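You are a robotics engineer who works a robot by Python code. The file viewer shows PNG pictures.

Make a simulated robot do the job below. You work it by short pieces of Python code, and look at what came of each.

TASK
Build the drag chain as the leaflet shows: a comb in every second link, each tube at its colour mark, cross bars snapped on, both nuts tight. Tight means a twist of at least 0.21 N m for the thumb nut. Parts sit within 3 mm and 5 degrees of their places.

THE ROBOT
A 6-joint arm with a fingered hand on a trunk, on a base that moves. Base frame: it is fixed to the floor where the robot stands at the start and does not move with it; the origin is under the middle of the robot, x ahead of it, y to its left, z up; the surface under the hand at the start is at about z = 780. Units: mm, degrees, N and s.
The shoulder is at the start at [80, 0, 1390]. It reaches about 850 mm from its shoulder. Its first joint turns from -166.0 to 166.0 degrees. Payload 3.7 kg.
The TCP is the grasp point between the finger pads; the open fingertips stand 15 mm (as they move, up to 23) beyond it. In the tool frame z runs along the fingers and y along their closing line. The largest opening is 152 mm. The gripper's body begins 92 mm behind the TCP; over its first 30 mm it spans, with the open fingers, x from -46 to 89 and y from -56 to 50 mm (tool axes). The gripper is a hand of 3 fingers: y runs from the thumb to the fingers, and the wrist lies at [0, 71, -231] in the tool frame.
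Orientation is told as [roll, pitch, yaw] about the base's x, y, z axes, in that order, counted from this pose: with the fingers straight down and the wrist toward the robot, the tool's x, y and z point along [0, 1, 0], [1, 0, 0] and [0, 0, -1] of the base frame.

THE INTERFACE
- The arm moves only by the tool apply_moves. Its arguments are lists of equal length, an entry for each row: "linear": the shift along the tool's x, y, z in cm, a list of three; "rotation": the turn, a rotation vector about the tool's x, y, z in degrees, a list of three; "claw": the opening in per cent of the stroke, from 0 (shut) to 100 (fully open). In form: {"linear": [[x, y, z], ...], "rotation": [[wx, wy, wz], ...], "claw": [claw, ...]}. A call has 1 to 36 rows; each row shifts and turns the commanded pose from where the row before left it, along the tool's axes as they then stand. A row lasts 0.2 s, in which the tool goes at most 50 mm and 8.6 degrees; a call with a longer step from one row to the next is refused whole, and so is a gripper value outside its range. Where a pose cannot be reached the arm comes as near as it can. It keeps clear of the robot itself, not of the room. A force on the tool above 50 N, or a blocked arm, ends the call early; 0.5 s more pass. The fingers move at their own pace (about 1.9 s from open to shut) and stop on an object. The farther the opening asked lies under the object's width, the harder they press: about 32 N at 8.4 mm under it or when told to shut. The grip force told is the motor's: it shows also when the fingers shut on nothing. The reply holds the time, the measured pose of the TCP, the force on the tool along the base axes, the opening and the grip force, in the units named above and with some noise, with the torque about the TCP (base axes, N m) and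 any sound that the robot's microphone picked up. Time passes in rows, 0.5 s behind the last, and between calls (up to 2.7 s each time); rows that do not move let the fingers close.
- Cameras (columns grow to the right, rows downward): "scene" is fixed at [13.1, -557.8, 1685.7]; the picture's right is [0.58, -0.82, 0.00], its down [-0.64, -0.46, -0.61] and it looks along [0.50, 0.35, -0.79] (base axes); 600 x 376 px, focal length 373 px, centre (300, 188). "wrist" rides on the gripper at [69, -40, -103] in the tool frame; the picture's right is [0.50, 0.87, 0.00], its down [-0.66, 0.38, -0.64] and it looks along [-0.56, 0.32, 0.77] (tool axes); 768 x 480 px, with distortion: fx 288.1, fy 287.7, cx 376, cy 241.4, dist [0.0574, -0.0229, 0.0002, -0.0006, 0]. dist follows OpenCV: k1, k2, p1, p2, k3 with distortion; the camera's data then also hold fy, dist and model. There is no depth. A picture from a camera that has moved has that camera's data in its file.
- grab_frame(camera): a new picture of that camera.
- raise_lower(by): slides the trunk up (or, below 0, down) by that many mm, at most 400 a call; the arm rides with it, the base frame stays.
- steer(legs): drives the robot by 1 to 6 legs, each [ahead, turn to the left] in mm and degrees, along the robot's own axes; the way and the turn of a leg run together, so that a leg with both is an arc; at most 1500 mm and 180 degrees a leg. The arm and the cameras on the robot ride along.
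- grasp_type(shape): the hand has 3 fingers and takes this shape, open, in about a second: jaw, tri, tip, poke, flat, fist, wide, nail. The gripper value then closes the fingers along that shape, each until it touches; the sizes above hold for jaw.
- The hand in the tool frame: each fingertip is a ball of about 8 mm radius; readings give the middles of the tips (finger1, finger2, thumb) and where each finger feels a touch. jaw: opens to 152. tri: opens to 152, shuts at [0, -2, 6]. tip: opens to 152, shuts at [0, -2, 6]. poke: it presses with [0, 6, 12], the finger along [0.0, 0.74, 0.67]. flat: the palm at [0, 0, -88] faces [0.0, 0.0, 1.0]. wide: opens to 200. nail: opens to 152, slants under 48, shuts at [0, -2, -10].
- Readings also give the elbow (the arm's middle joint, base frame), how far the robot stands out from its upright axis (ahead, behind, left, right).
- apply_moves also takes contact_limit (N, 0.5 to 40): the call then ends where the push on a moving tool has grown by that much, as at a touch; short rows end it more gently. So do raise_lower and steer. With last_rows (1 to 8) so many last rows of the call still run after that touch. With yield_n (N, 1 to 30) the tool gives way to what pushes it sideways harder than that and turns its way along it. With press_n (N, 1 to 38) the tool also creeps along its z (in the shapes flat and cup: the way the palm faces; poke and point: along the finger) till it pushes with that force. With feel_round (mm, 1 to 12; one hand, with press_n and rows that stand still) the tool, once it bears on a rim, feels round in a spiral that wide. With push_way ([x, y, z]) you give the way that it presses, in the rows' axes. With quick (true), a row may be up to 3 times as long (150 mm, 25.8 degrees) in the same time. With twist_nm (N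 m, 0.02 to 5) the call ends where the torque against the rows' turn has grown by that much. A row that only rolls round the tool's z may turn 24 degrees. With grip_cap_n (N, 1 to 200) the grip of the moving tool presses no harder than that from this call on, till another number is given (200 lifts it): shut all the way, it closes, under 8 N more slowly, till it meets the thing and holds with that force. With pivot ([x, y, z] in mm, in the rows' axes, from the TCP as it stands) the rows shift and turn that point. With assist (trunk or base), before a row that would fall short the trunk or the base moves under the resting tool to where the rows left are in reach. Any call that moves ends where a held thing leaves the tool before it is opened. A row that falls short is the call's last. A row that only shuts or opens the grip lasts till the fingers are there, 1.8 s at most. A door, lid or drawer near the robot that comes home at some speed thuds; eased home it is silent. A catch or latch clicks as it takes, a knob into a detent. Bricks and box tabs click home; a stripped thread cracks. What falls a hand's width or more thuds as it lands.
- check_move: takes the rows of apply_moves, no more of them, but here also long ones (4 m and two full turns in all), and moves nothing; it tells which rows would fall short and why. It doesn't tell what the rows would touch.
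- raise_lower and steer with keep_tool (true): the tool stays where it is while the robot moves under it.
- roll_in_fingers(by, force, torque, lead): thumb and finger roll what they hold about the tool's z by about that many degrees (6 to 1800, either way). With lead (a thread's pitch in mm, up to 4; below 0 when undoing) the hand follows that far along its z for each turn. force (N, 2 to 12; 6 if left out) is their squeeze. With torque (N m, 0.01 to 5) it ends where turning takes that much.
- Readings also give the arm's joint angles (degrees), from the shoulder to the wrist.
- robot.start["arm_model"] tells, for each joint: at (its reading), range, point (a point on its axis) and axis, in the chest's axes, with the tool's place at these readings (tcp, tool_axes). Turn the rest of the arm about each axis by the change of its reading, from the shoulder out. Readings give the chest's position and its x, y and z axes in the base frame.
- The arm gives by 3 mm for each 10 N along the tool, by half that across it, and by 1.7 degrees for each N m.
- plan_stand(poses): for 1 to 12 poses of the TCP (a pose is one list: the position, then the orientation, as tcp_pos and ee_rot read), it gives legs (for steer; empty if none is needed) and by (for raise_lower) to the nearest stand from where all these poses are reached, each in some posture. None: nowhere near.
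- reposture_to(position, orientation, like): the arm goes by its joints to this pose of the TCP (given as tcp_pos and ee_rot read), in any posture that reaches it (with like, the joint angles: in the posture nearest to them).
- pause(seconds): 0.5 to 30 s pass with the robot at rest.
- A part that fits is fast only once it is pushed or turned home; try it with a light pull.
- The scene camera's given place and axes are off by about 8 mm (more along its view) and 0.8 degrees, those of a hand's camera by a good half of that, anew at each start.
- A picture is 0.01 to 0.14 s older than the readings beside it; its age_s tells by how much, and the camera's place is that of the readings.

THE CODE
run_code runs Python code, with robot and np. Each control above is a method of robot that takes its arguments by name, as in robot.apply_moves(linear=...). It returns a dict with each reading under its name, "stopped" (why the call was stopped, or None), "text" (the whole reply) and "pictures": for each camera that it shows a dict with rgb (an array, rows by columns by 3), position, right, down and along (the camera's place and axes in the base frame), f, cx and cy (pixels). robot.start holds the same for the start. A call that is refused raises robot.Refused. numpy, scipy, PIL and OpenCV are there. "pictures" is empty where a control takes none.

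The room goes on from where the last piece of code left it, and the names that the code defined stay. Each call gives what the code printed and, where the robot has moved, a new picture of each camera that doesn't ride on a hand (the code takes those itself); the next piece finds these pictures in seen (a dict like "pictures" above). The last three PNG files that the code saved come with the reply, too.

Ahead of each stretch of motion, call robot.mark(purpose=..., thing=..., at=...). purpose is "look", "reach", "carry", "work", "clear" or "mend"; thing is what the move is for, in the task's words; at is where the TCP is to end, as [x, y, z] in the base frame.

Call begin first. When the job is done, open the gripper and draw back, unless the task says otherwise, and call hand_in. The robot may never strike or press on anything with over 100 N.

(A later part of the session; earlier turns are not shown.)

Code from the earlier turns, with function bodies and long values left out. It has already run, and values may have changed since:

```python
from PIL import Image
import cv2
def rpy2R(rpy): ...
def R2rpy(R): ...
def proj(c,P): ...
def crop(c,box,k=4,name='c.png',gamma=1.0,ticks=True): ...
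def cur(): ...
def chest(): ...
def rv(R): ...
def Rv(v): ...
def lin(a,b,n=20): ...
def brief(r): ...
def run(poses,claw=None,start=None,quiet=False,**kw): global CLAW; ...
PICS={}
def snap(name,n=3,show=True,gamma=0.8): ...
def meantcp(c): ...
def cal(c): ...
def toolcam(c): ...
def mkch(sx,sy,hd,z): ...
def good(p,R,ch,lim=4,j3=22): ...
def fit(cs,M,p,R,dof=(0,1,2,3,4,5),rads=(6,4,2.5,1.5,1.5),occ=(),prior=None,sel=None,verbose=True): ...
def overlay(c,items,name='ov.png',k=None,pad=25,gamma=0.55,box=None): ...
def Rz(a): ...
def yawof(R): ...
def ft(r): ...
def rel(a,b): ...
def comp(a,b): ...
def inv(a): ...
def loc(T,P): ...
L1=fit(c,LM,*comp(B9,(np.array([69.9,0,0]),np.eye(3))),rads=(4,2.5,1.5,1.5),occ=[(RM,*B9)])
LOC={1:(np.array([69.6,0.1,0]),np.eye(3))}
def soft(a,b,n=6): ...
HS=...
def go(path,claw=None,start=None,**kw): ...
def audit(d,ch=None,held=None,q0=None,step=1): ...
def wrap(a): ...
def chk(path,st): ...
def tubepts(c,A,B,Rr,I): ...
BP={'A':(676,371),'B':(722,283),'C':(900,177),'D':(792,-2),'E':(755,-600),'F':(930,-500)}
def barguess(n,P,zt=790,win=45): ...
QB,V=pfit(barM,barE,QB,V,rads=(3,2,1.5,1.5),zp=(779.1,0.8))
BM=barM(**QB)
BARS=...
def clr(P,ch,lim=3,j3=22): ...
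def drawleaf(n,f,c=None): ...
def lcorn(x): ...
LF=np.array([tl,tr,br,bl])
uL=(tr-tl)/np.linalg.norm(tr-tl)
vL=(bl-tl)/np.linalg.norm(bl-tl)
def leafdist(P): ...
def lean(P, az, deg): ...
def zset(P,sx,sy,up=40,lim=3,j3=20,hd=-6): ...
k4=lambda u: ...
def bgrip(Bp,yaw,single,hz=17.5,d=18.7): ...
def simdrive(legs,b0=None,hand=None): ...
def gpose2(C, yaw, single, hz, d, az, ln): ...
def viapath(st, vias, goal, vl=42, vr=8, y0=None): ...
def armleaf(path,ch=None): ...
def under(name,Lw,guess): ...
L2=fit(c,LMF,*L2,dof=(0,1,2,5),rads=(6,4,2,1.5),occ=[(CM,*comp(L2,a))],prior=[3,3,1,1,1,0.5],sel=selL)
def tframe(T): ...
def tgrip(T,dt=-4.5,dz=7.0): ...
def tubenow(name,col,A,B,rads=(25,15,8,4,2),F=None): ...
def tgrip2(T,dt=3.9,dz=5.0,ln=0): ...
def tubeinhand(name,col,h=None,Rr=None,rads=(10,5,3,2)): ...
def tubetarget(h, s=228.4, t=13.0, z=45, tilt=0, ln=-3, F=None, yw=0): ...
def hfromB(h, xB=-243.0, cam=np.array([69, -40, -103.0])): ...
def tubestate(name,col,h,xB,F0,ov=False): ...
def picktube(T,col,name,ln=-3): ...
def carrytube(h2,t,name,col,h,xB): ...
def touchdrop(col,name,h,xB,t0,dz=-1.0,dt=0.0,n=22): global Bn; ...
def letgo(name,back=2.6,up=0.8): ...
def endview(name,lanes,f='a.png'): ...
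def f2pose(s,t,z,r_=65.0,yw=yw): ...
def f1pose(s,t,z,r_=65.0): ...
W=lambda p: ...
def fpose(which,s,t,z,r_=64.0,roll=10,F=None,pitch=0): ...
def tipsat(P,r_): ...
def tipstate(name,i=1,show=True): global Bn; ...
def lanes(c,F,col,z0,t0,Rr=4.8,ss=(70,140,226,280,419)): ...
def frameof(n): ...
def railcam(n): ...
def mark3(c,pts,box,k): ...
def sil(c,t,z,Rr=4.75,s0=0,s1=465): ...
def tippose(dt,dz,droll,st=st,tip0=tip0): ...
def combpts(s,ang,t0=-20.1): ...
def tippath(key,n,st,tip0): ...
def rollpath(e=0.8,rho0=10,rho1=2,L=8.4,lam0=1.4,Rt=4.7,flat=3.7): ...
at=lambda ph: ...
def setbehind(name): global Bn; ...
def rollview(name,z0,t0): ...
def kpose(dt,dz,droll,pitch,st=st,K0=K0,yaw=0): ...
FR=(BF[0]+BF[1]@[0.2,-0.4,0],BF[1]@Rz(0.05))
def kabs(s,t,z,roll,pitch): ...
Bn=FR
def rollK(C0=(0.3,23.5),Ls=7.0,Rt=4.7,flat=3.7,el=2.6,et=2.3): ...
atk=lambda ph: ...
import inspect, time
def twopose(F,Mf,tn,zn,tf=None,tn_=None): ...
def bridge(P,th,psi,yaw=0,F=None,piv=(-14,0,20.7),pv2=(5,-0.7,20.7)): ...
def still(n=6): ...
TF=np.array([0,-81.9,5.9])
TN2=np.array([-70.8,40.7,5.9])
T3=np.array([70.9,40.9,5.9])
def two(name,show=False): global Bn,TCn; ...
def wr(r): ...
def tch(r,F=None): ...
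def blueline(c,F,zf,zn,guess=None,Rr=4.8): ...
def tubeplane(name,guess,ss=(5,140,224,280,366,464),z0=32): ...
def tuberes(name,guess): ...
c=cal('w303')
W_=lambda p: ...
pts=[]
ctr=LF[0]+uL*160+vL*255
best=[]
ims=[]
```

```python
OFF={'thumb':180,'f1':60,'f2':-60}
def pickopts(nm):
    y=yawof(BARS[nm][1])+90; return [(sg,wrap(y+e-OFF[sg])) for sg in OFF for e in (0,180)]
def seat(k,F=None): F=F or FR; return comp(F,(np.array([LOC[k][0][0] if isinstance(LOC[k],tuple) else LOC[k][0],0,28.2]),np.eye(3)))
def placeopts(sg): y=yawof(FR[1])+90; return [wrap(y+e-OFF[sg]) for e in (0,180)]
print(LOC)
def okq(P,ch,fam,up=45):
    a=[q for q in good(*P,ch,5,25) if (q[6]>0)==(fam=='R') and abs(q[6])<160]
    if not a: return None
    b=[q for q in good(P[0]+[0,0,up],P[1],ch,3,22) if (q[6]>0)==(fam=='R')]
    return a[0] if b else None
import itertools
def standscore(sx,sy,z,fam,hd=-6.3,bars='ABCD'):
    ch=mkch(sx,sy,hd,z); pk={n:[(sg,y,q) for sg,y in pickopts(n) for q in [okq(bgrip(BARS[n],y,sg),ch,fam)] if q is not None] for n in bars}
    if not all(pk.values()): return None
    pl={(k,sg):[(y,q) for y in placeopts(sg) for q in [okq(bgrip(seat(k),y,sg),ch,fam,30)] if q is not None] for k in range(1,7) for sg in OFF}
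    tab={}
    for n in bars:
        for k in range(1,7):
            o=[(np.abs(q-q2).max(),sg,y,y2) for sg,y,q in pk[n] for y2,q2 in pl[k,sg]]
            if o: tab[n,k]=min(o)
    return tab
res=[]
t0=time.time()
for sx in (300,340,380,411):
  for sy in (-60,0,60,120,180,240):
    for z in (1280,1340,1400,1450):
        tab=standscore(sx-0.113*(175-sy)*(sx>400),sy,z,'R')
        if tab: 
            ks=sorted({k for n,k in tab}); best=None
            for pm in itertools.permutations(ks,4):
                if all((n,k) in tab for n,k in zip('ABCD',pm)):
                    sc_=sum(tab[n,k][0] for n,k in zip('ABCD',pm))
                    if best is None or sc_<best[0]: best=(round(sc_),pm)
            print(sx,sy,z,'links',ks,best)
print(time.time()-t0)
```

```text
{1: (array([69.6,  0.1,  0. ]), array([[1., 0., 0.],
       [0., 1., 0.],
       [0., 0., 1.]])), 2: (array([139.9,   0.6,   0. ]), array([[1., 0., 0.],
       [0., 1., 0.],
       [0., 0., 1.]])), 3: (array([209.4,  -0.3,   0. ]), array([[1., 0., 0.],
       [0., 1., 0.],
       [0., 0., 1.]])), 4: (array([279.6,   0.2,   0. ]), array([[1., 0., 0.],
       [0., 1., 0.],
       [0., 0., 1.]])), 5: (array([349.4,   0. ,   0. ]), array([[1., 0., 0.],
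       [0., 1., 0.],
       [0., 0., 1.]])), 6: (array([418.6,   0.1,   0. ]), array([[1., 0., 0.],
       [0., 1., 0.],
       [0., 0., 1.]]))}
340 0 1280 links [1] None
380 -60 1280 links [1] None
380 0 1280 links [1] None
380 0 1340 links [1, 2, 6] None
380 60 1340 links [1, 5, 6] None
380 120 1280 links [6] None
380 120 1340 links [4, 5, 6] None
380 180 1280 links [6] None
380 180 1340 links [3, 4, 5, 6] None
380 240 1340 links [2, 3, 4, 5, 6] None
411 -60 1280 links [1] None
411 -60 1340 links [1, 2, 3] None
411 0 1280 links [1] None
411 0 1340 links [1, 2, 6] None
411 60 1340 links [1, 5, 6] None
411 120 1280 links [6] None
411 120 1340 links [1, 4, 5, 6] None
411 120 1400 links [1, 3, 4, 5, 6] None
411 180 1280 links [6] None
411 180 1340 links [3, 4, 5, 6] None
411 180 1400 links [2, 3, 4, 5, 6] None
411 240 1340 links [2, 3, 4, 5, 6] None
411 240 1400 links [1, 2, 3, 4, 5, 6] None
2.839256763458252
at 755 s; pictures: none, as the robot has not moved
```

```python
def okq(P,ch,fam,up=45,j7=168):
    a=[q for q in good(*P,ch,3,25) if (q[6]>0)==(fam=='R') and abs(q[6])<j7]
    if not a: return None
    b=[q for q in good(P[0]+[0,0,up],P[1],ch,2,22) if (q[6]>0)==(fam=='R')]
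    return a[0] if b else None
for sx,sy,z in ((415,270,1350),(415,270,1400),(415,240,1380),(390,265,1350),(415,200,1380),(415,120,1380)):
    ch=mkch(sx,sy,-6.3,z); print('stand',sx,sy,z)
    for n in 'ABCD': print('  ',n,[(sg,round(y),q[[0,1,3,4,5,6]].round().astype(int).tolist(),clr(bgrip(BARS[n],y,sg),ch)[:3]) for sg,y in pickopts(n) for q in [okq(bgrip(BARS[n],y,sg),ch,'R')] if q is not None])
    for k in range(1,7): print('  link',k,[(sg,round(y),q[[0,1,3,4,5,6]].round().astype(int).tolist()) for sg in OFF for y in placeopts(sg) for q in [okq(bgrip(seat(k),y,sg),ch,'R',30)] if q is not None])
```

```text
stand 415 270 1350
   A [('f1', -107, [-11, -8, 110, 37, -86, 114], (326, 321, 296))]
   B [('thumb', -162, [-6, -7, 109, 13, -64, 160], (307, 260, 254)), ('f2', -102, [6, -3, 105, 41, -99, 97], (248, 242, 278))]
   C [('f1', -117, [14, 37, 45, 40, -79, 90], (116, 110, 58)), ('f2', -177, [4, 19, 77, 11, -57, 164], (204, 199, 114))]
   D [('thumb', -142, [36, 27, 63, 40, -84, 97], (33, 5, 148)), ('f1', 158, [35, 15, 82, 14, -59, 158], (85, -13, 216))]
  link 1 [('thumb', 174, [93, -44, 137, 40, -94, 89])]
  link 2 [('thumb', 174, [91, -30, 133, 41, -100, 97]), ('f1', 114, [95, -42, 137, 25, -62, 140])]
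  link 3 [('thumb', 174, [91, -18, 125, 41, -104, 101]), ('f1', 114, [92, -29, 132, 22, -69, 146])]
  link 4 [('thumb', 174, [91, -6, 115, 42, -105, 102]), ('f1', 114, [91, -16, 124, 21, -73, 149])]
  link 5 [('thumb', 174, [90, 6, 102, 41, -104, 101]), ('f1', 114, [91, -4, 113, 20, -74, 149])]
  link 6 [('thumb', 174, [90, 17, 85, 41, -100, 98]), ('f1', 114, [91, 7, 100, 20, -72, 149])]
stand 415 270 1400
   A [('f1', -107, [-11, -7, 99, 38, -77, 107], (326, 321, 296))]
   B [('thumb', -162, [-6, -7, 98, 15, -53, 157], (307, 260, 254)), ('f2', -102, [6, -3, 94, 40, -91, 90], (248, 242, 278))]
   C [('f2', -177, [4, 20, 63, 12, -45, 161], (204, 199, 114))]
   D [('thumb', -142, [36, 30, 46, 41, -73, 88], (33, 5, 148)), ('f1', 158, [35, 16, 69, 17, -48, 154], (85, -13, 216))]
  link 1 [('thumb', 174, [93, -43, 126, 40, -87, 83])]
  link 2 [('thumb', 174, [91, -30, 122, 40, -92, 90]), ('f1', 114, [95, -41, 125, 27, -53, 135])]
  link 3 [('thumb', 174, [91, -18, 115, 40, -95, 93]), ('f1', 114, [92, -29, 121, 24, -59, 141])]
  link 4 [('thumb', 174, [91, -7, 105, 40, -97, 95]), ('f1', 114, [91, -17, 113, 22, -63, 144])]
  link 5 [('thumb', 174, [90, 5, 91, 40, -95, 94]), ('f1', 114, [91, -5, 103, 22, -64, 145])]
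  link 6 [('thumb', 174, [90, 18, 74, 40, -92, 91]), ('f1', 114, [91, 7, 90, 22, -62, 145])]
stand 415 240 1380
   A [('f1', -107, [-17, -7, 103, 36, -77, 116], (326, 321, 296))]
   B [('thumb', -162, [-13, -7, 103, 9, -56, 166], (307, 260, 254)), ('f2', -102, [0, -4, 100, 40, -91, 98], (248, 242, 278))]
   C [('f1', -117, [10, 37, 37, 42, -72, 88], (116, 110, 58)), ('f2', -177, [0, 18, 71, 8, -50, 167], (204, 199, 114))]
   D [('thumb', -142, [33, 24, 61, 40, -79, 97], (33, 5, 148)), ('f1', 158, [31, 12, 80, 13, -54, 160], (85, -13, 216))]
  link 1 [('thumb', 174, [107, -49, 131, 38, -95, 72])]
  link 2 [('thumb', 174, [94, -36, 128, 40, -94, 88]), ('f1', 114, [106, -47, 131, 33, -58, 123])]
  link 3 [('thumb', 174, [92, -24, 122, 40, -98, 94]), ('f1', 114, [95, -34, 128, 25, -61, 139])]
  link 4 [('thumb', 174, [91, -11, 113, 41, -100, 97]), ('f1', 114, [93, -22, 121, 22, -66, 144])]
  link 5 [('thumb', 174, [91, 0, 102, 41, -100, 97]), ('f1', 114, [92, -10, 112, 22, -68, 146])]
  link 6 [('thumb', 174, [91, 12, 87, 40, -97, 95]), ('f1', 114, [91, 2, 100, 21, -68, 146])]
stand 390 265 1350
   A [('f1', -107, [-11, -3, 105, 37, -86, 114], (326, 321, 296))]
   B [('thumb', -162, [-7, -3, 105, 12, -64, 161], (307, 260, 254)), ('f2', -102, [4, 1, 101, 40, -98, 99], (248, 242, 278))]
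   C [('f1', -117, [12, 46, 27, 42, -71, 85], (116, 110, 58)), ('f2', -177, [3, 23, 69, 10, -54, 165], (204, 199, 114))]
   D [('thumb', -142, [33, 31, 56, 40, -80, 97], (33, 5, 148)), ('f1', 158, [32, 18, 77, 13, -57, 160], (85, -13, 216))]
  link 1 [('thumb', 174, [63, -45, 137, 36, -75, 112])]
  link 2 [('thumb', 174, [79, -32, 133, 39, -92, 105])]
  link 3 [('thumb', 174, [83, -19, 126, 40, -99, 106]), ('f1', 114, [81, -30, 132, 15, -65, 157])]
  link 4 [('thumb', 174, [85, -7, 116, 41, -101, 106]), ('f1', 114, [84, -17, 125, 16, -71, 155])]
  link 5 [('thumb', 174, [86, 5, 103, 41, -101, 104]), ('f1', 114, [86, -5, 114, 17, -73, 154])]
  link 6 [('thumb', 174, [87, 16, 87, 40, -98, 101]), ('f1', 114, [87, 6, 101, 18, -71, 153])]
stand 415 200 1380
   A [('thumb', -47, [-30, 4, 90, 39, -105, 78], (347, 350, 325)), ('f1', -107, [-26, -5, 101, 33, -72, 123], (326, 321, 296))]
   B [('f2', -102, [-8, -4, 100, 39, -85, 104], (248, 242, 278))]
   C [('f1', -117, [6, 34, 44, 41, -71, 94], (116, 110, 58))]
   D [('thumb', -142, [28, 19, 69, 39, -78, 102], (33, 5, 148)), ('f1', 158, [26, 8, 85, 8, -54, 167], (85, -13, 216))]
  link 1 []
  link 2 [('thumb', 174, [102, -43, 130, 39, -95, 79])]
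  link 3 [('thumb', 174, [95, -31, 126, 40, -97, 90]), ('f1', 114, [102, -42, 130, 30, -60, 129])]
  link 4 [('thumb', 174, [93, -18, 119, 41, -100, 94]), ('f1', 114, [95, -29, 125, 25, -64, 140])]
  link 5 [('thumb', 174, [92, -6, 109, 41, -101, 96]), ('f1', 114, [93, -17, 118, 23, -68, 144])]
  link 6 [('thumb', 174, [92, 5, 96, 41, -100, 96]), ('f1', 114, [93, -5, 107, 22, -69, 145])]
stand 415 120 1380
   A [('thumb', -47, [-42, 11, 81, 40, -96, 86], (324, 350, 325)), ('f1', -107, [-40, 1, 94, 27, -65, 136], (314, 321, 296))]
   B [('f2', -102, [-25, -2, 97, 35, -75, 117], (248, 242, 278))]
   C [('f1', -117, [-4, 31, 49, 39, -67, 103], (114, 110, 58))]
   D [('thumb', -142, [18, 12, 80, 36, -75, 113], (33, 5, 148))]
  link 1 [('f1', -66, [-24, -35, 128, 40, -96, 87])]
  link 2 []
  link 3 [('thumb', 174, [115, -44, 130, 37, -103, 68])]
  link 4 [('thumb', 174, [100, -32, 127, 40, -100, 85]), ('f1', 114, [113, -43, 130, 35, -65, 118])]
  link 5 [('thumb', 174, [96, -20, 120, 41, -102, 92]), ('f1', 114, [100, -30, 126, 27, -65, 135])]
  link 6 [('thumb', 174, [94, -8, 110, 41, -102, 95]), ('f1', 114, [96, -18, 119, 24, -68, 141])]
at 755 s; pictures: none, as the robot has not moved
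```

```python
st=cur(); GE=bgrip(BARS['E'],-139.1,'f1'); HE=(GE[0]+[0,0,38],GE[1])
v1=(st[0]+[4,-3,26],st[1]@Rv(rv(st[1].T@rpy2R([0,0,-82]))*0.5))
path=viapath(st,[v1,(560,-120,885,-138),(610,-350,890,-120),(690,-560,868,-103)],HE,vl=44)
print(len(path),chk(path,st)); Q=audit(path); print(clr(GE,chest()),okq(GE,chest(),'R'))
for p_ in path[:6]: print([loc(FR,p_[0]+p_[1]@v)[0].round().astype(int).tolist() for v in (TF,TN2,T3)])
```

```text
19 every row is in reach
q min [ -65.   -9.   56.   24. -112.   92.] max [ 43.  38. 136.  43. -91. 146.] jump 16.8 leaf 12.0 wall 159.0 low [830, 862, 869, 869, 866, 865, 865, 867, 869, 871, 873, 873, 872, 867, 858, 845, 826, 819, 816]
(143, 83, 159, 'R', 85) [ 43.20971796  39.59485421   0.          44.67239035  40.11676973
 -85.92635633  85.93458654]
[[227, 9, 57], [364, -26, 65], [326, 110, 62]]
[[240, 37, 92], [375, -7, 92], [346, 131, 92]]
[[264, 79, 100], [393, 21, 99], [379, 162, 99]]
[[291, 119, 99], [414, 48, 98], [414, 190, 98]]
[[323, 157, 96], [437, 72, 96], [453, 213, 96]]
[[361, 189, 94], [463, 91, 95], [497, 228, 95]]
at 755 s; pictures: scene
```

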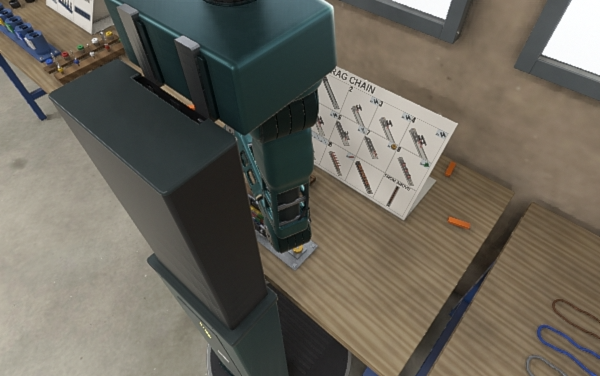

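```python
path=viapath(st,[v1,(555,-120,885,-138),(585,-330,890,-120),(600,-490,885,-110),(680,-590,865,-102)],HE,vl=44)
print(len(path),chk(path,st)); Q=audit(path)
P_=np.array([p_[0]+HS[:,:3]@p_[1].T for p_ in path]); dmin=(leafdist(P_)-HS[:,3]).min()
if dmin>28:
    robot.mark(purpose='reach',thing='cross bar',at=GE[0].round().tolist())
    cl=[96.5,96.5]+list(np.maximum(np.linspace(90,-20,len(path)-2),26))
    r=go(path+[path[-1]],cl+[26]); ft(r); snap('w304')
```

```text
20 every row is in reach
q min [ -65.  -10.   56.   24. -113.   92.] max [ 48.  38. 138.  44. -91. 146.] jump 16.4 leaf 47.0 wall 159.0 low [830, 869, 866, 867, 871, 872, 869, 863, 845, 819]
time_s: 759.0 | tcp_pos: [729.6, -618.3, 837.7] | ee_rot: [0.1, -0.3, -139.5] | force: [-0.1, 0.2, 0.7] | ft_torque: [0.01, 0.03, -0.02] | opening: 39.2 | grasp_force: 0.1 | joint angles: [43.7, 37.7, 0.0, 57.5, 39.9, -94.2, 92.7] {"joints allow a turn about the tool's z of": [70.0, -40.0], 'stops so far': 1}
   err [-3.4 -2.9  3.4] [-0.27  0.16 -0.4 ]
  tips [[23.8, 14.9, 6.0], [-24.4, 14.4, 5.8], [-0.2, -27.8, 5.6]] touch None grip 0.1 open 39.2
at 759 s; pictures: scene, w304.png
```

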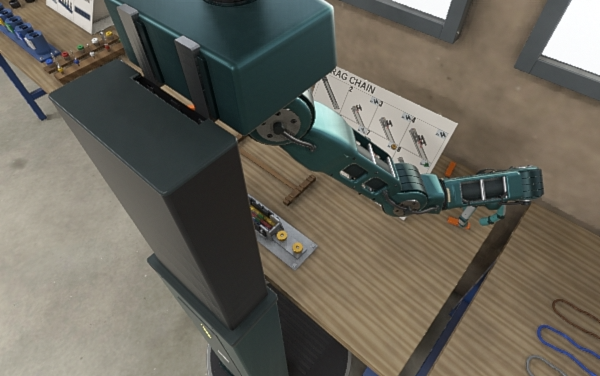

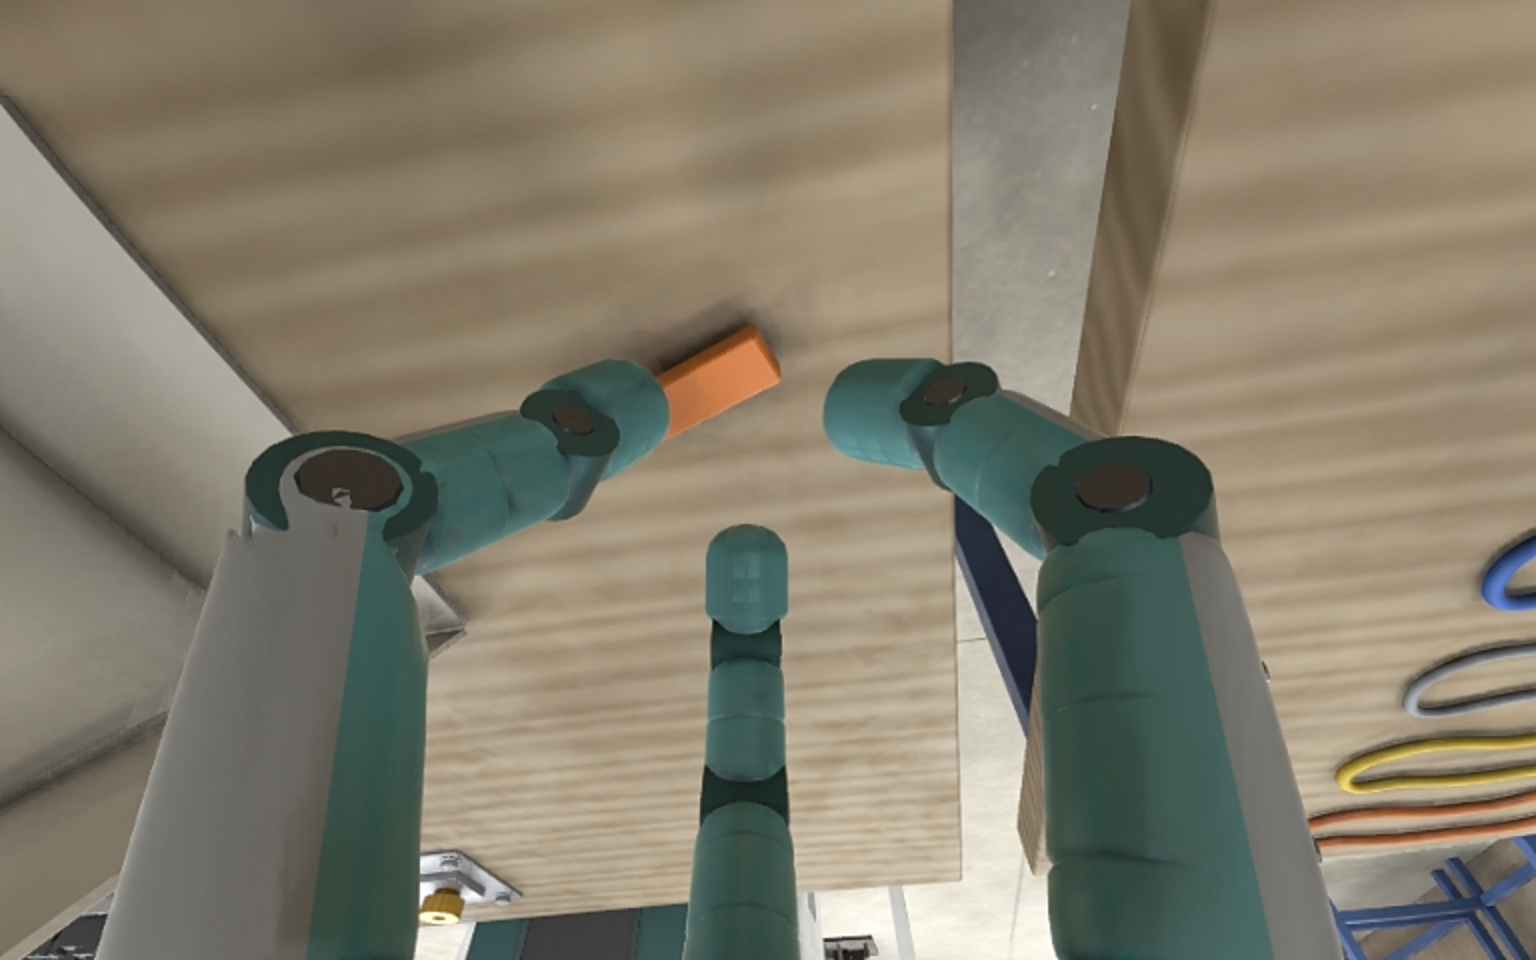

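```python
c=cal('w304'); TC=meantcp(PICS['w304'])
Eb=fit(c,BM,*BARS['E'],dof=(0,1,5),rads=(8,5,3,2,1.5)); Eb2=fit(c,BM,*Eb,dof=(0,1,2,5),rads=(2,1.5,1.5))
print(rel(BARS['E'],Eb)[0].round(1),rv(rel(BARS['E'],Eb)[1]).round(1)); overlay(c,[(BM,*Eb)],'a.png',k=8)
```

```text
fit n [95] of [96] rms 0.27 p [ 727.55 -597.66  778.77] rpy [   0.      0.   -169.11] sd [0.16 0.22 0.59]
fit n [95] of [96] rms 0.27 p [ 727.68 -597.68  779.03] rpy [   0.      0.   -169.12] sd [0.78 0.43 1.63 0.59]
[2.  0.2 0. ] [0. 0. 0.]
at 759 s; pictures: a.png
```

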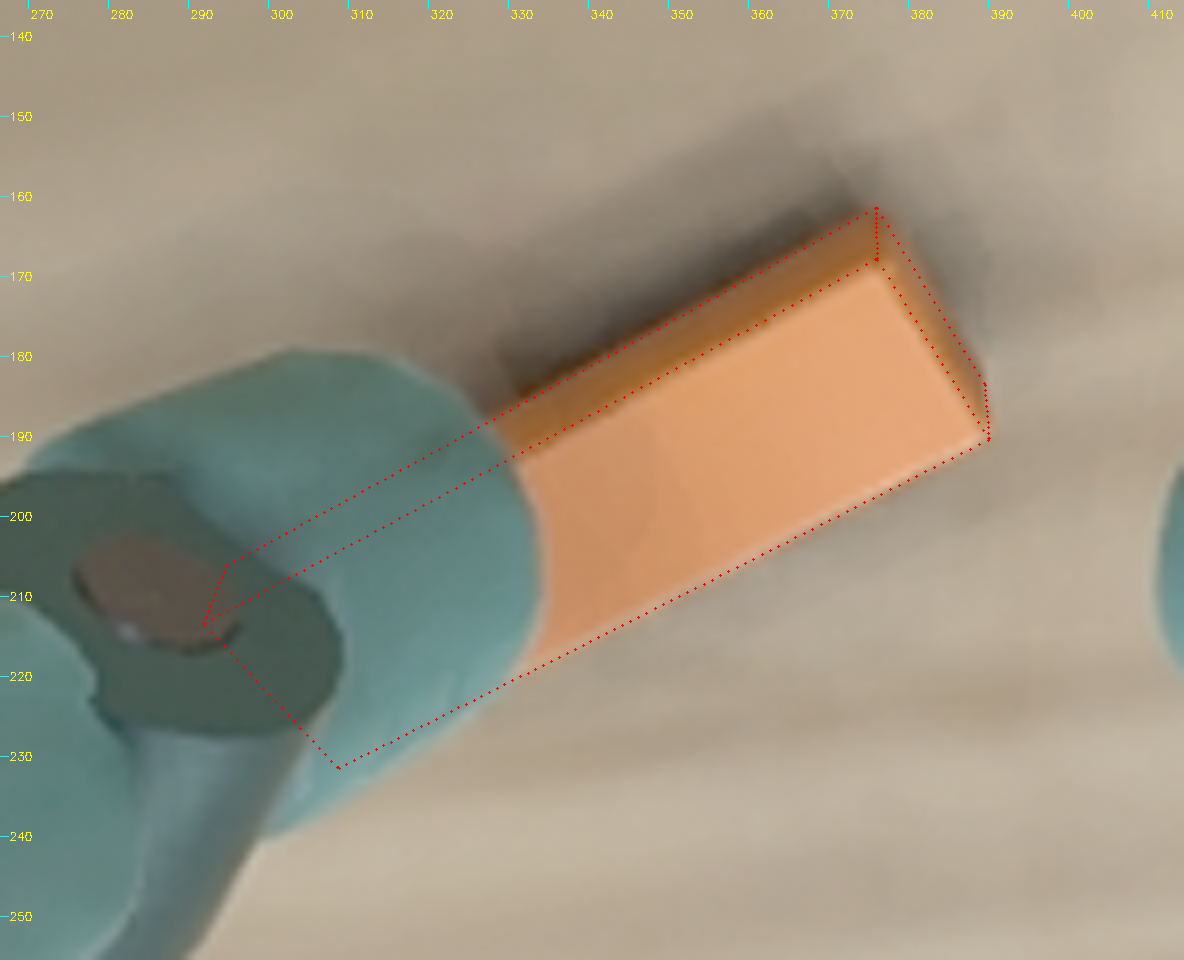

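```python
def godown(Gp,start,claw,over=4.0,lim=2.5,back=0.8):
    a=(Gp[0]+Gp[1][:,2]*-14,Gp[1]); b=(Gp[0]+[0,0,3],Gp[1]); e=(Gp[0]+[0,0,-over],Gp[1])
    r=run(soft(start,a,3)+[((a[0]+b[0])/2,b[1]),b],claw,start=start,quiet=True)
    if r['stopped']: print(r['text']); return r
    n=int(np.ceil((3+over)/1.2)); ps=lin(b,e,n)[1:]; ps.append((e[0]+[0,0,back],e[1]))
    r=run(ps,claw,start=b,contact_limit=lim,last_rows=1,quiet=True); brief(r); ft(r); return r
GE=bgrip(Eb,yawof(Eb[1])+30,'f1',hz=17.0); print(GE[0].round(1),R2rpy(GE[1]).round(1))
r=godown(GE,TC,26)
snap('w305'); c=cal('w305'); TC=meantcp(PICS['w305']); Eb=fit(c,BM,*Eb,dof=(0,1,5),rads=(5,3,2,1.5)); hE=rel(TC,Eb); print('bar in tool',hE[0].round(1),'want',rel(GE,Eb)[0].round(1),'tcp in bar',rel(Eb,TC)[0].round(1))
```

```text
[ 731.1 -616.   795.8] [   0.     0.  -139.1]
time_s: 762.2 | tcp_pos: [732.6, -617.0, 796.0] | ee_rot: [0.3, 0.3, -139.0] | force: [0.0, -0.7, 0.2] | ft_torque: [0.01, 0.0, -0.02] | opening: 39.4 | grasp_force: 0.1 | joint angles: [43.5, 39.4, 0.0, 45.1, 40.4, -86.2, 85.6] {"joints allow a turn about the tool's z of": [70.0, -20.0], 'a touch in row 5; it went on from row 7': '', 'stops so far': 1}
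  tips [[23.8, 14.9, 6.0], [-24.4, 14.4, 5.8], [-0.2, -27.8, 5.6]] touch None grip 0.1 open 39.4
fit n [148] of [151] rms 0.34 p [ 727.95 -598.03  778.77] rpy [   0.      0.   -169.07] sd [0.09 0.17 0.32]
bar in tool [-17.7  -8.5  17.3] want [-15.6  -9.4  17. ] tcp in bar [-1.4 19.6 17.3]
at 762 s; pictures: scene, w305.png
```

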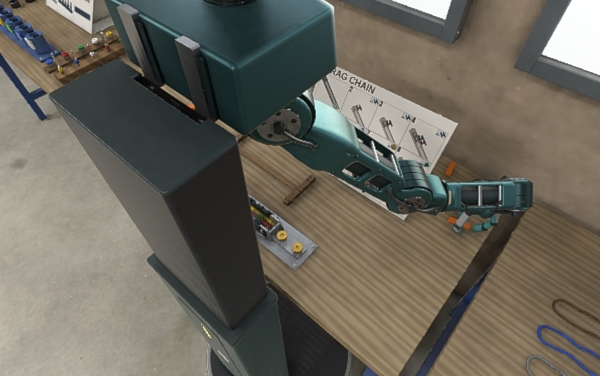

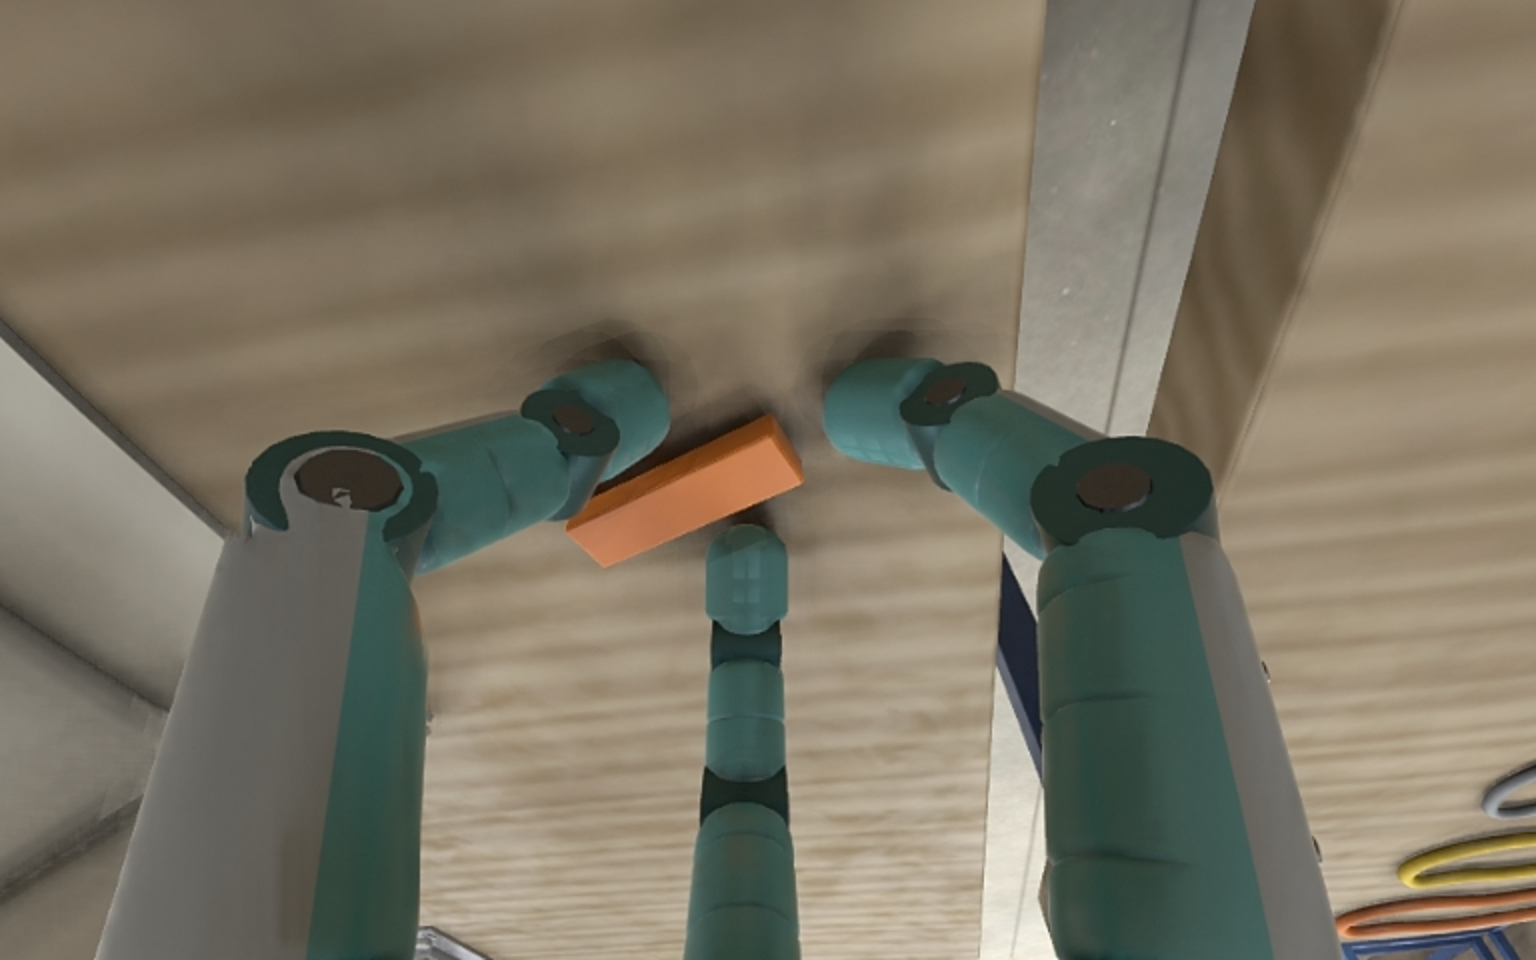

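```python
GE=bgrip(Eb,yawof(Eb[1])+30,'f1',hz=17.2); G_=(np.r_[GE[0][:2],TC[0][2]],TC[1])
r=run([G_]*7,[22,17,13,10,9,9,9],start=TC,grip_cap_n=14,quiet=True); brief(r); ft(r)
snap('w306'); c=cal('w306'); TC=meantcp(PICS['w306']); Eb=fit(c,BM,*Eb,dof=(0,1,5),rads=(5,3,2,1.5)); print('tcp in bar',rel(Eb,TC)[0].round(1),'yaw rel',round(wrap(R2rpy(TC[1])[2]-30-yawof(Eb[1])),2))
```

```text
time_s: 764.7 | tcp_pos: [731.3, -616.3, 796.7] | ee_rot: [0.3, 0.3, -139.0] | force: [-0.6, -0.5, 0.4] | ft_torque: [0.01, -0.02, 0.0] | opening: 21.9 | grasp_force: 13.1 | joint angles: [43.6, 39.1, 0.0, 45.7, 40.4, -86.4, 85.7] {'mean force': [-0.39, 0.01, 0.27], 'touch': [[8.4, 3.7, 4.0], [-11.2, 2.8, 4.6], [-2.8, -10.4, 4.9]], "joints allow a turn about the tool's z of": [70.0, -20.0], 'stops so far': 1}
  tips [[13.8, 7.3, 3.8], [-14.2, 7.9, 3.8], [-0.9, -16.1, 5.3]] touch [[8.4, 3.7, 4.0], [-11.2, 2.8, 4.6], [-2.8, -10.4, 4.9]] grip 13.1 open 21.9
fit n [49] of [50] rms 0.29 p [ 726.29 -596.5   778.77] rpy [   0.     0.  -170.4] sd [0.13 0.27 0.39]
tcp in bar [-1.5 20.8 17.5] yaw rel 1.34
at 765 s; pictures: scene, w306.png
```

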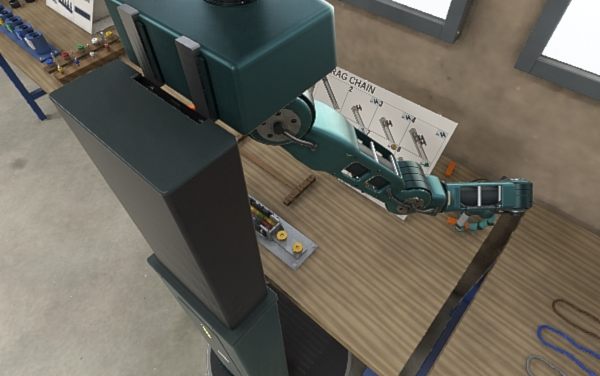

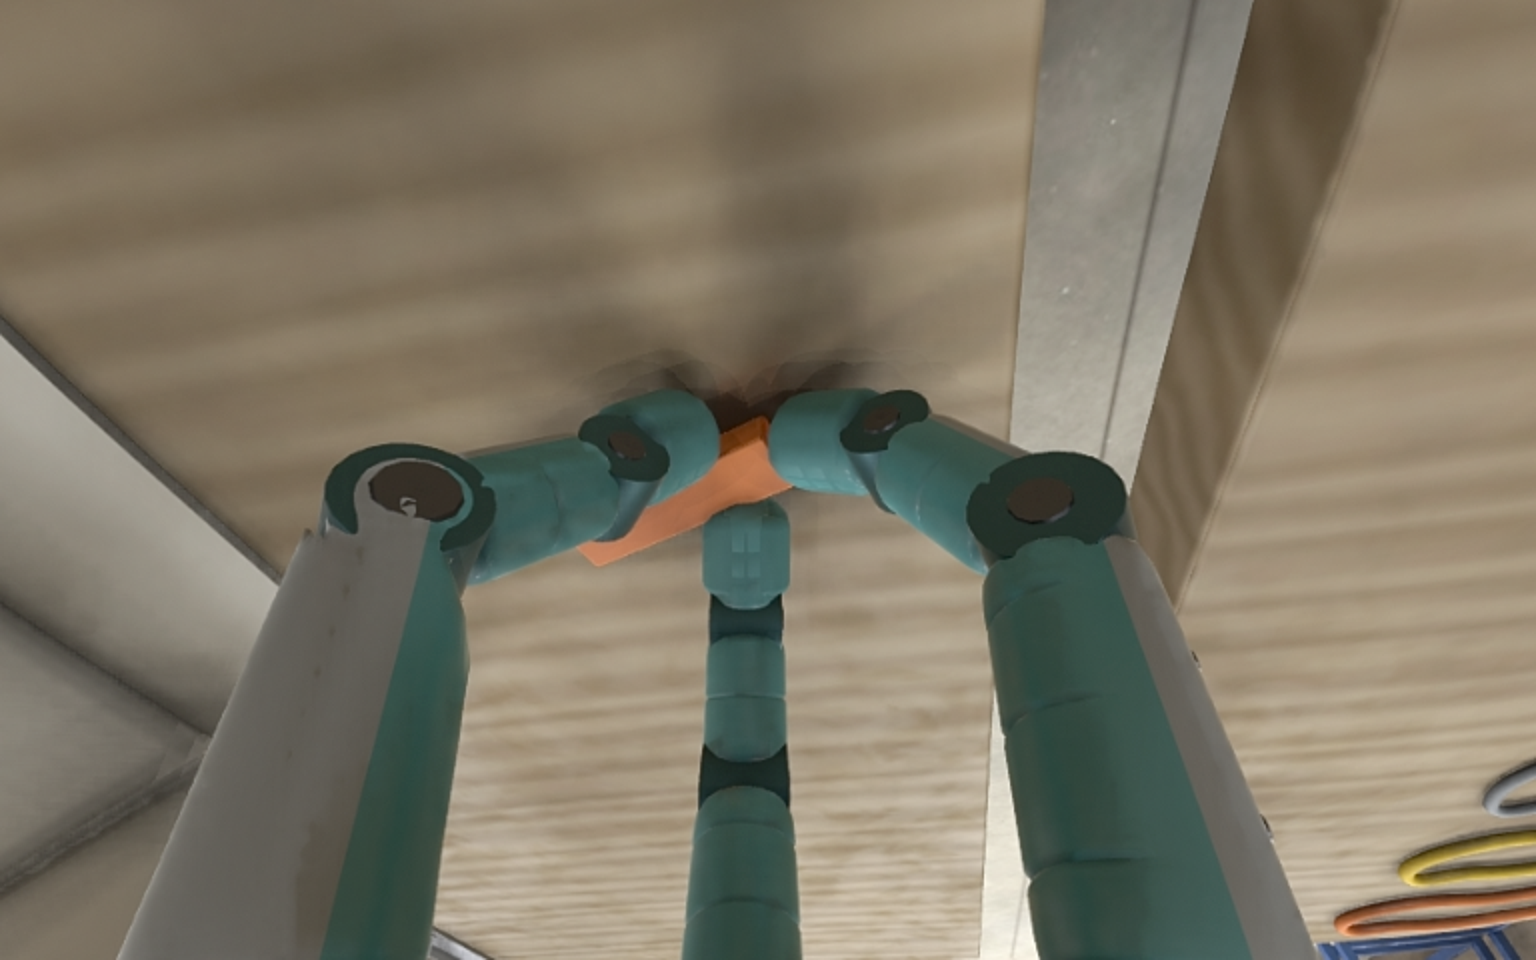

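```python
st=cur(); r=run([(st[0]+[0,0,z_],st[1]) for z_ in (4,12,22,30)],9,start=st,quiet=True); brief(r); ft(r)
snap('w307'); h0=rel(TC,Eb); ct=toolcam(PICS['w307'])
h1=fit(ct,BM,*h0,rads=(5,3,2,1.5,1.5),prior=(2,2,2,3,3,3)); print('h0',h0[0].round(1),'->',rel(h0,h1)[0].round(1),rv(rel(h0,h1)[1]).round(1))
overlay(ct,[(BM,*h1)],'a.png',k=8)
```

```text
time_s: 766.0 | tcp_pos: [731.8, -615.9, 827.6] | ee_rot: [-0.2, 0.3, -139.0] | force: [0.3, -0.2, 0.0] | ft_torque: [0.04, 0.0, 0.02] | opening: 21.8 | grasp_force: 14.2 | joint angles: [43.6, 38.1, 0.0, 54.1, 40.4, -92.4, 90.8] {'touch': [[6.9, 3.0, 4.0], [-11.1, 3.0, 4.5], [-2.7, -10.7, 4.2]], "joints allow a turn about the tool's z of": [70.0, -30.0], 'stops so far': 1}
  tips [[11.8, 6.8, 4.0], [-13.0, 7.5, 3.5], [-0.9, -16.1, 5.3]] touch [[6.9, 3.0, 4.0], [-11.1, 3.0, 4.5], [-2.7, -10.7, 4.2]] grip 14.2 open 21.8
fit n [44] of [44] rms 0.21 p [-18.41 -10.05  17.68] rpy [-179.46   -1.29  121.6 ] sd [0.92 0.74 1.15 1.41 1.78 0.85]
h0 [-18.6  -9.4  17.5] -> [-0.7 -0.1 -0.2] [ 0.7  1.7 -0.3]
at 766 s; pictures: scene, w307.png, a.png
```

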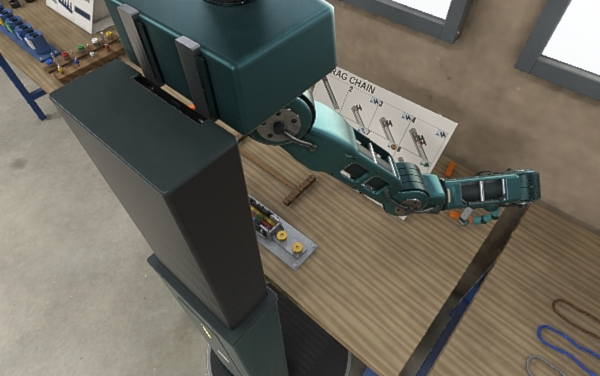

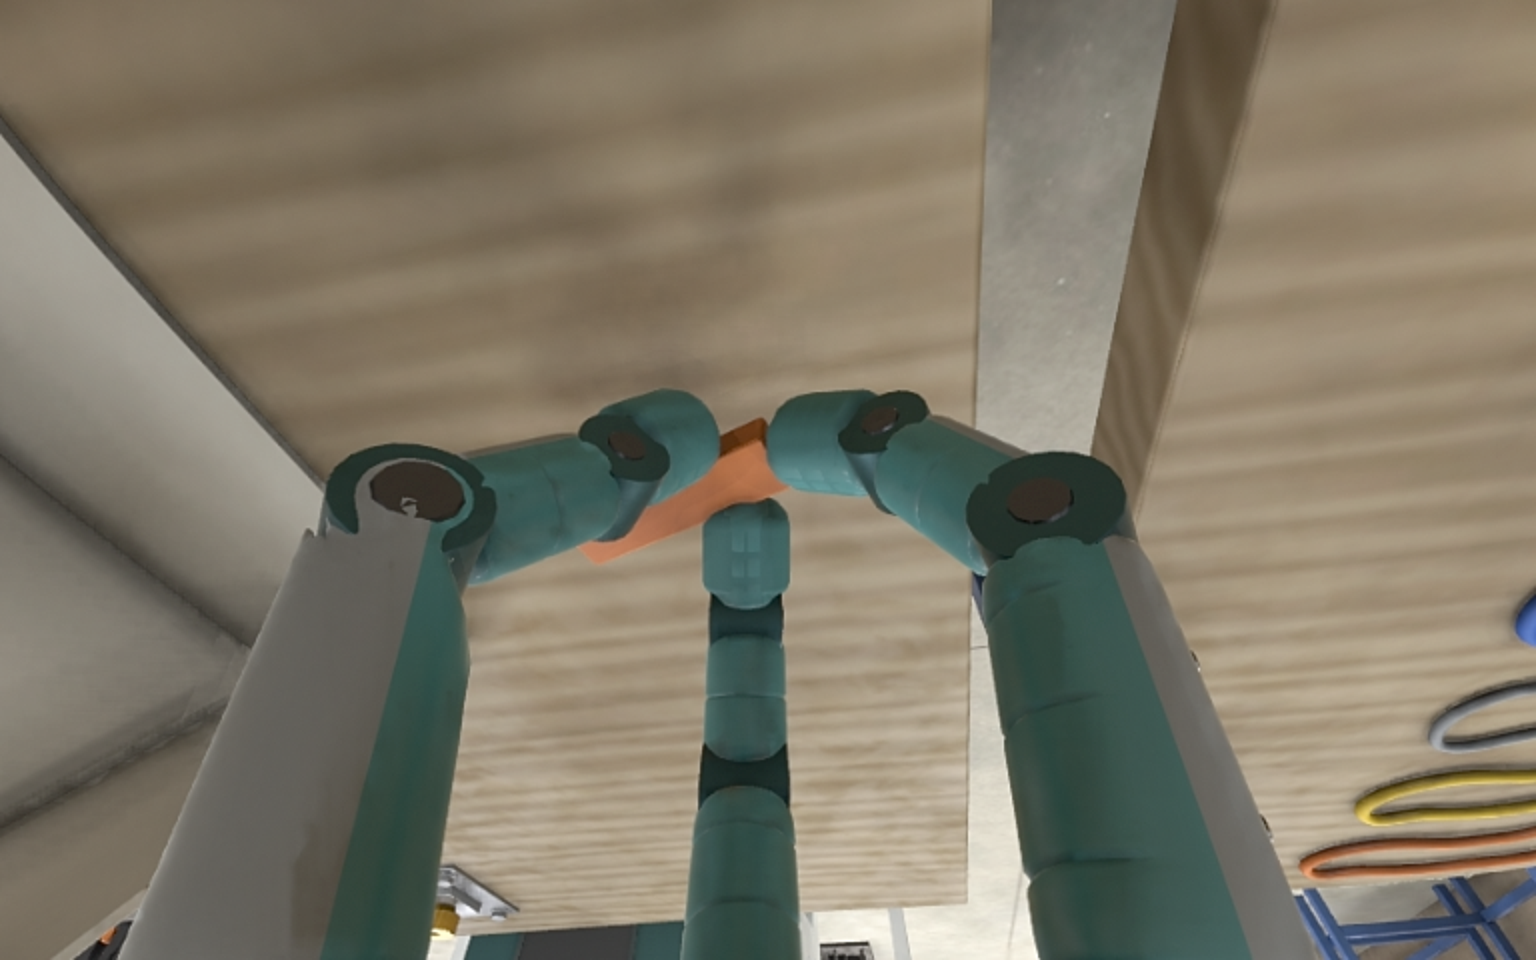

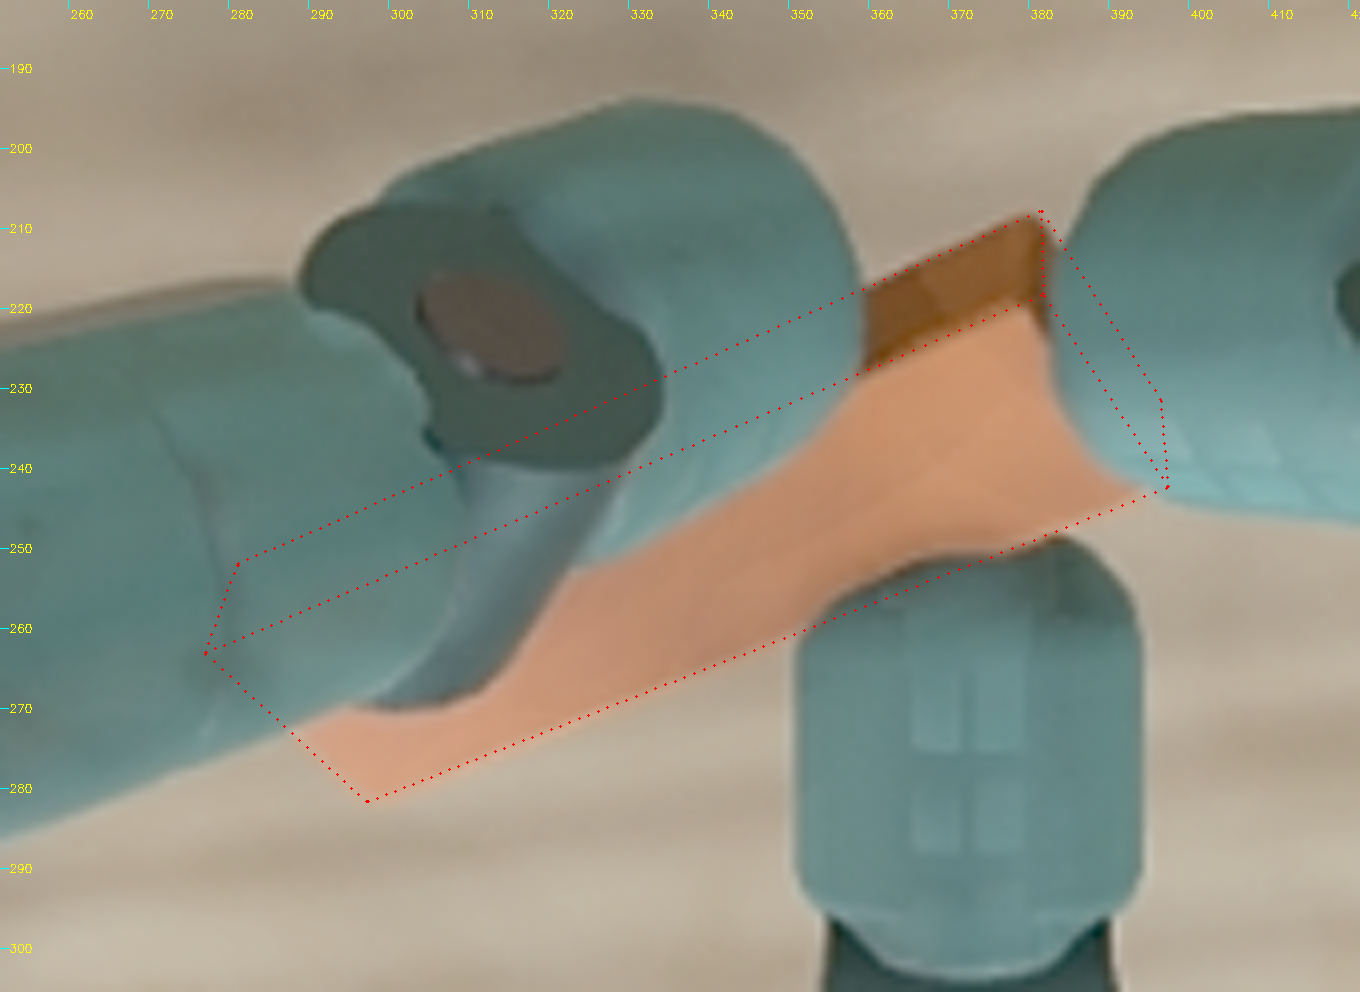

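```python
hB=(h1[0]+np.array([0.25,-0.15,-0.4]),h0[1]@Rv(rv(rel(h0,h1)[1])*0.5))
def bartarget(F,k,h,yaw,dz=0,d=(0,0)):
    best=None
    for e in (0,180):
        T_=comp(comp(F,(np.array([LOC[k][0][0]+d[0],LOC[k][0][1]+d[1],28.2+dz]),Rz(e))),inv(h))
        er=abs(wrap(R2rpy(T_[1])[2]-yaw))
        if best is None or er<best[0]: best=(er,T_)
    return best[1]
st=cur(); GT=bartarget(FR,1,hB,-66.3); HT=(GT[0]+[0,0,15],GT[1]); print(GT[0].round(1),R2rpy(GT[1]).round(1))
path=viapath(st,[(672,-590,868,-102),(598,-480,880,-110),(585,-320,885,-120),(555,-90,882,-135),(497,140,872,-141)],HT,vl=44)
print(len(path),chk(path,st)); Q=audit(path)
P_=np.array([p_[0]+HS[:,:3]@p_[1].T for p_ in path]); dmin=(leafdist(P_)-HS[:,3]).min()
if dmin>28:
    robot.mark(purpose='carry',thing='cross bar',at=GT[0].round().tolist())
    r=go(path+[path[-1]],9); ft(r); snap('w308')
```

```text
[479.2 213.5 827.7] [ -0.4  -0.3 -64.7]
24 every row is in reach
q min [ -76.  -11.   64.   27. -112.   96.] max [ 48.  34. 138.  43. -75. 142.] jump 16.8 leaf 47.0 wall 178.0 low [822, 857, 862, 863, 867, 866, 864, 864, 868, 866, 849, 827]
time_s: 771.5 | tcp_pos: [475.5, 213.4, 839.5] | ee_rot: [-0.2, -0.1, -64.5] | force: [0.5, 0.6, -0.6] | ft_torque: [0.01, -0.02, 0.02] | opening: 22.0 | grasp_force: 13.5 | joint angles: [-77.0, 28.4, 0.0, 74.9, 28.1, -74.8, 134.7] {'touch': [[7.9, 4.0, 3.7], [-10.2, 2.8, 4.0], [-1.7, -10.4, 3.4]], "joints allow a turn about the tool's z of": [30.0, -80.0], 'stops so far': 1}
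   err [-3.7 -0.1 -3.2] [ 0.24 -0.12  0.18]
  tips [[11.8, 6.8, 4.0], [-13.0, 7.5, 3.5], [0.1, -14.8, 3.6]] touch [[7.9, 4.0, 3.7], [-10.2, 2.8, 4.0], [-1.7, -10.4, 3.4]] grip 13.5 open 22.0
at 771 s; pictures: scene, w308.png
```

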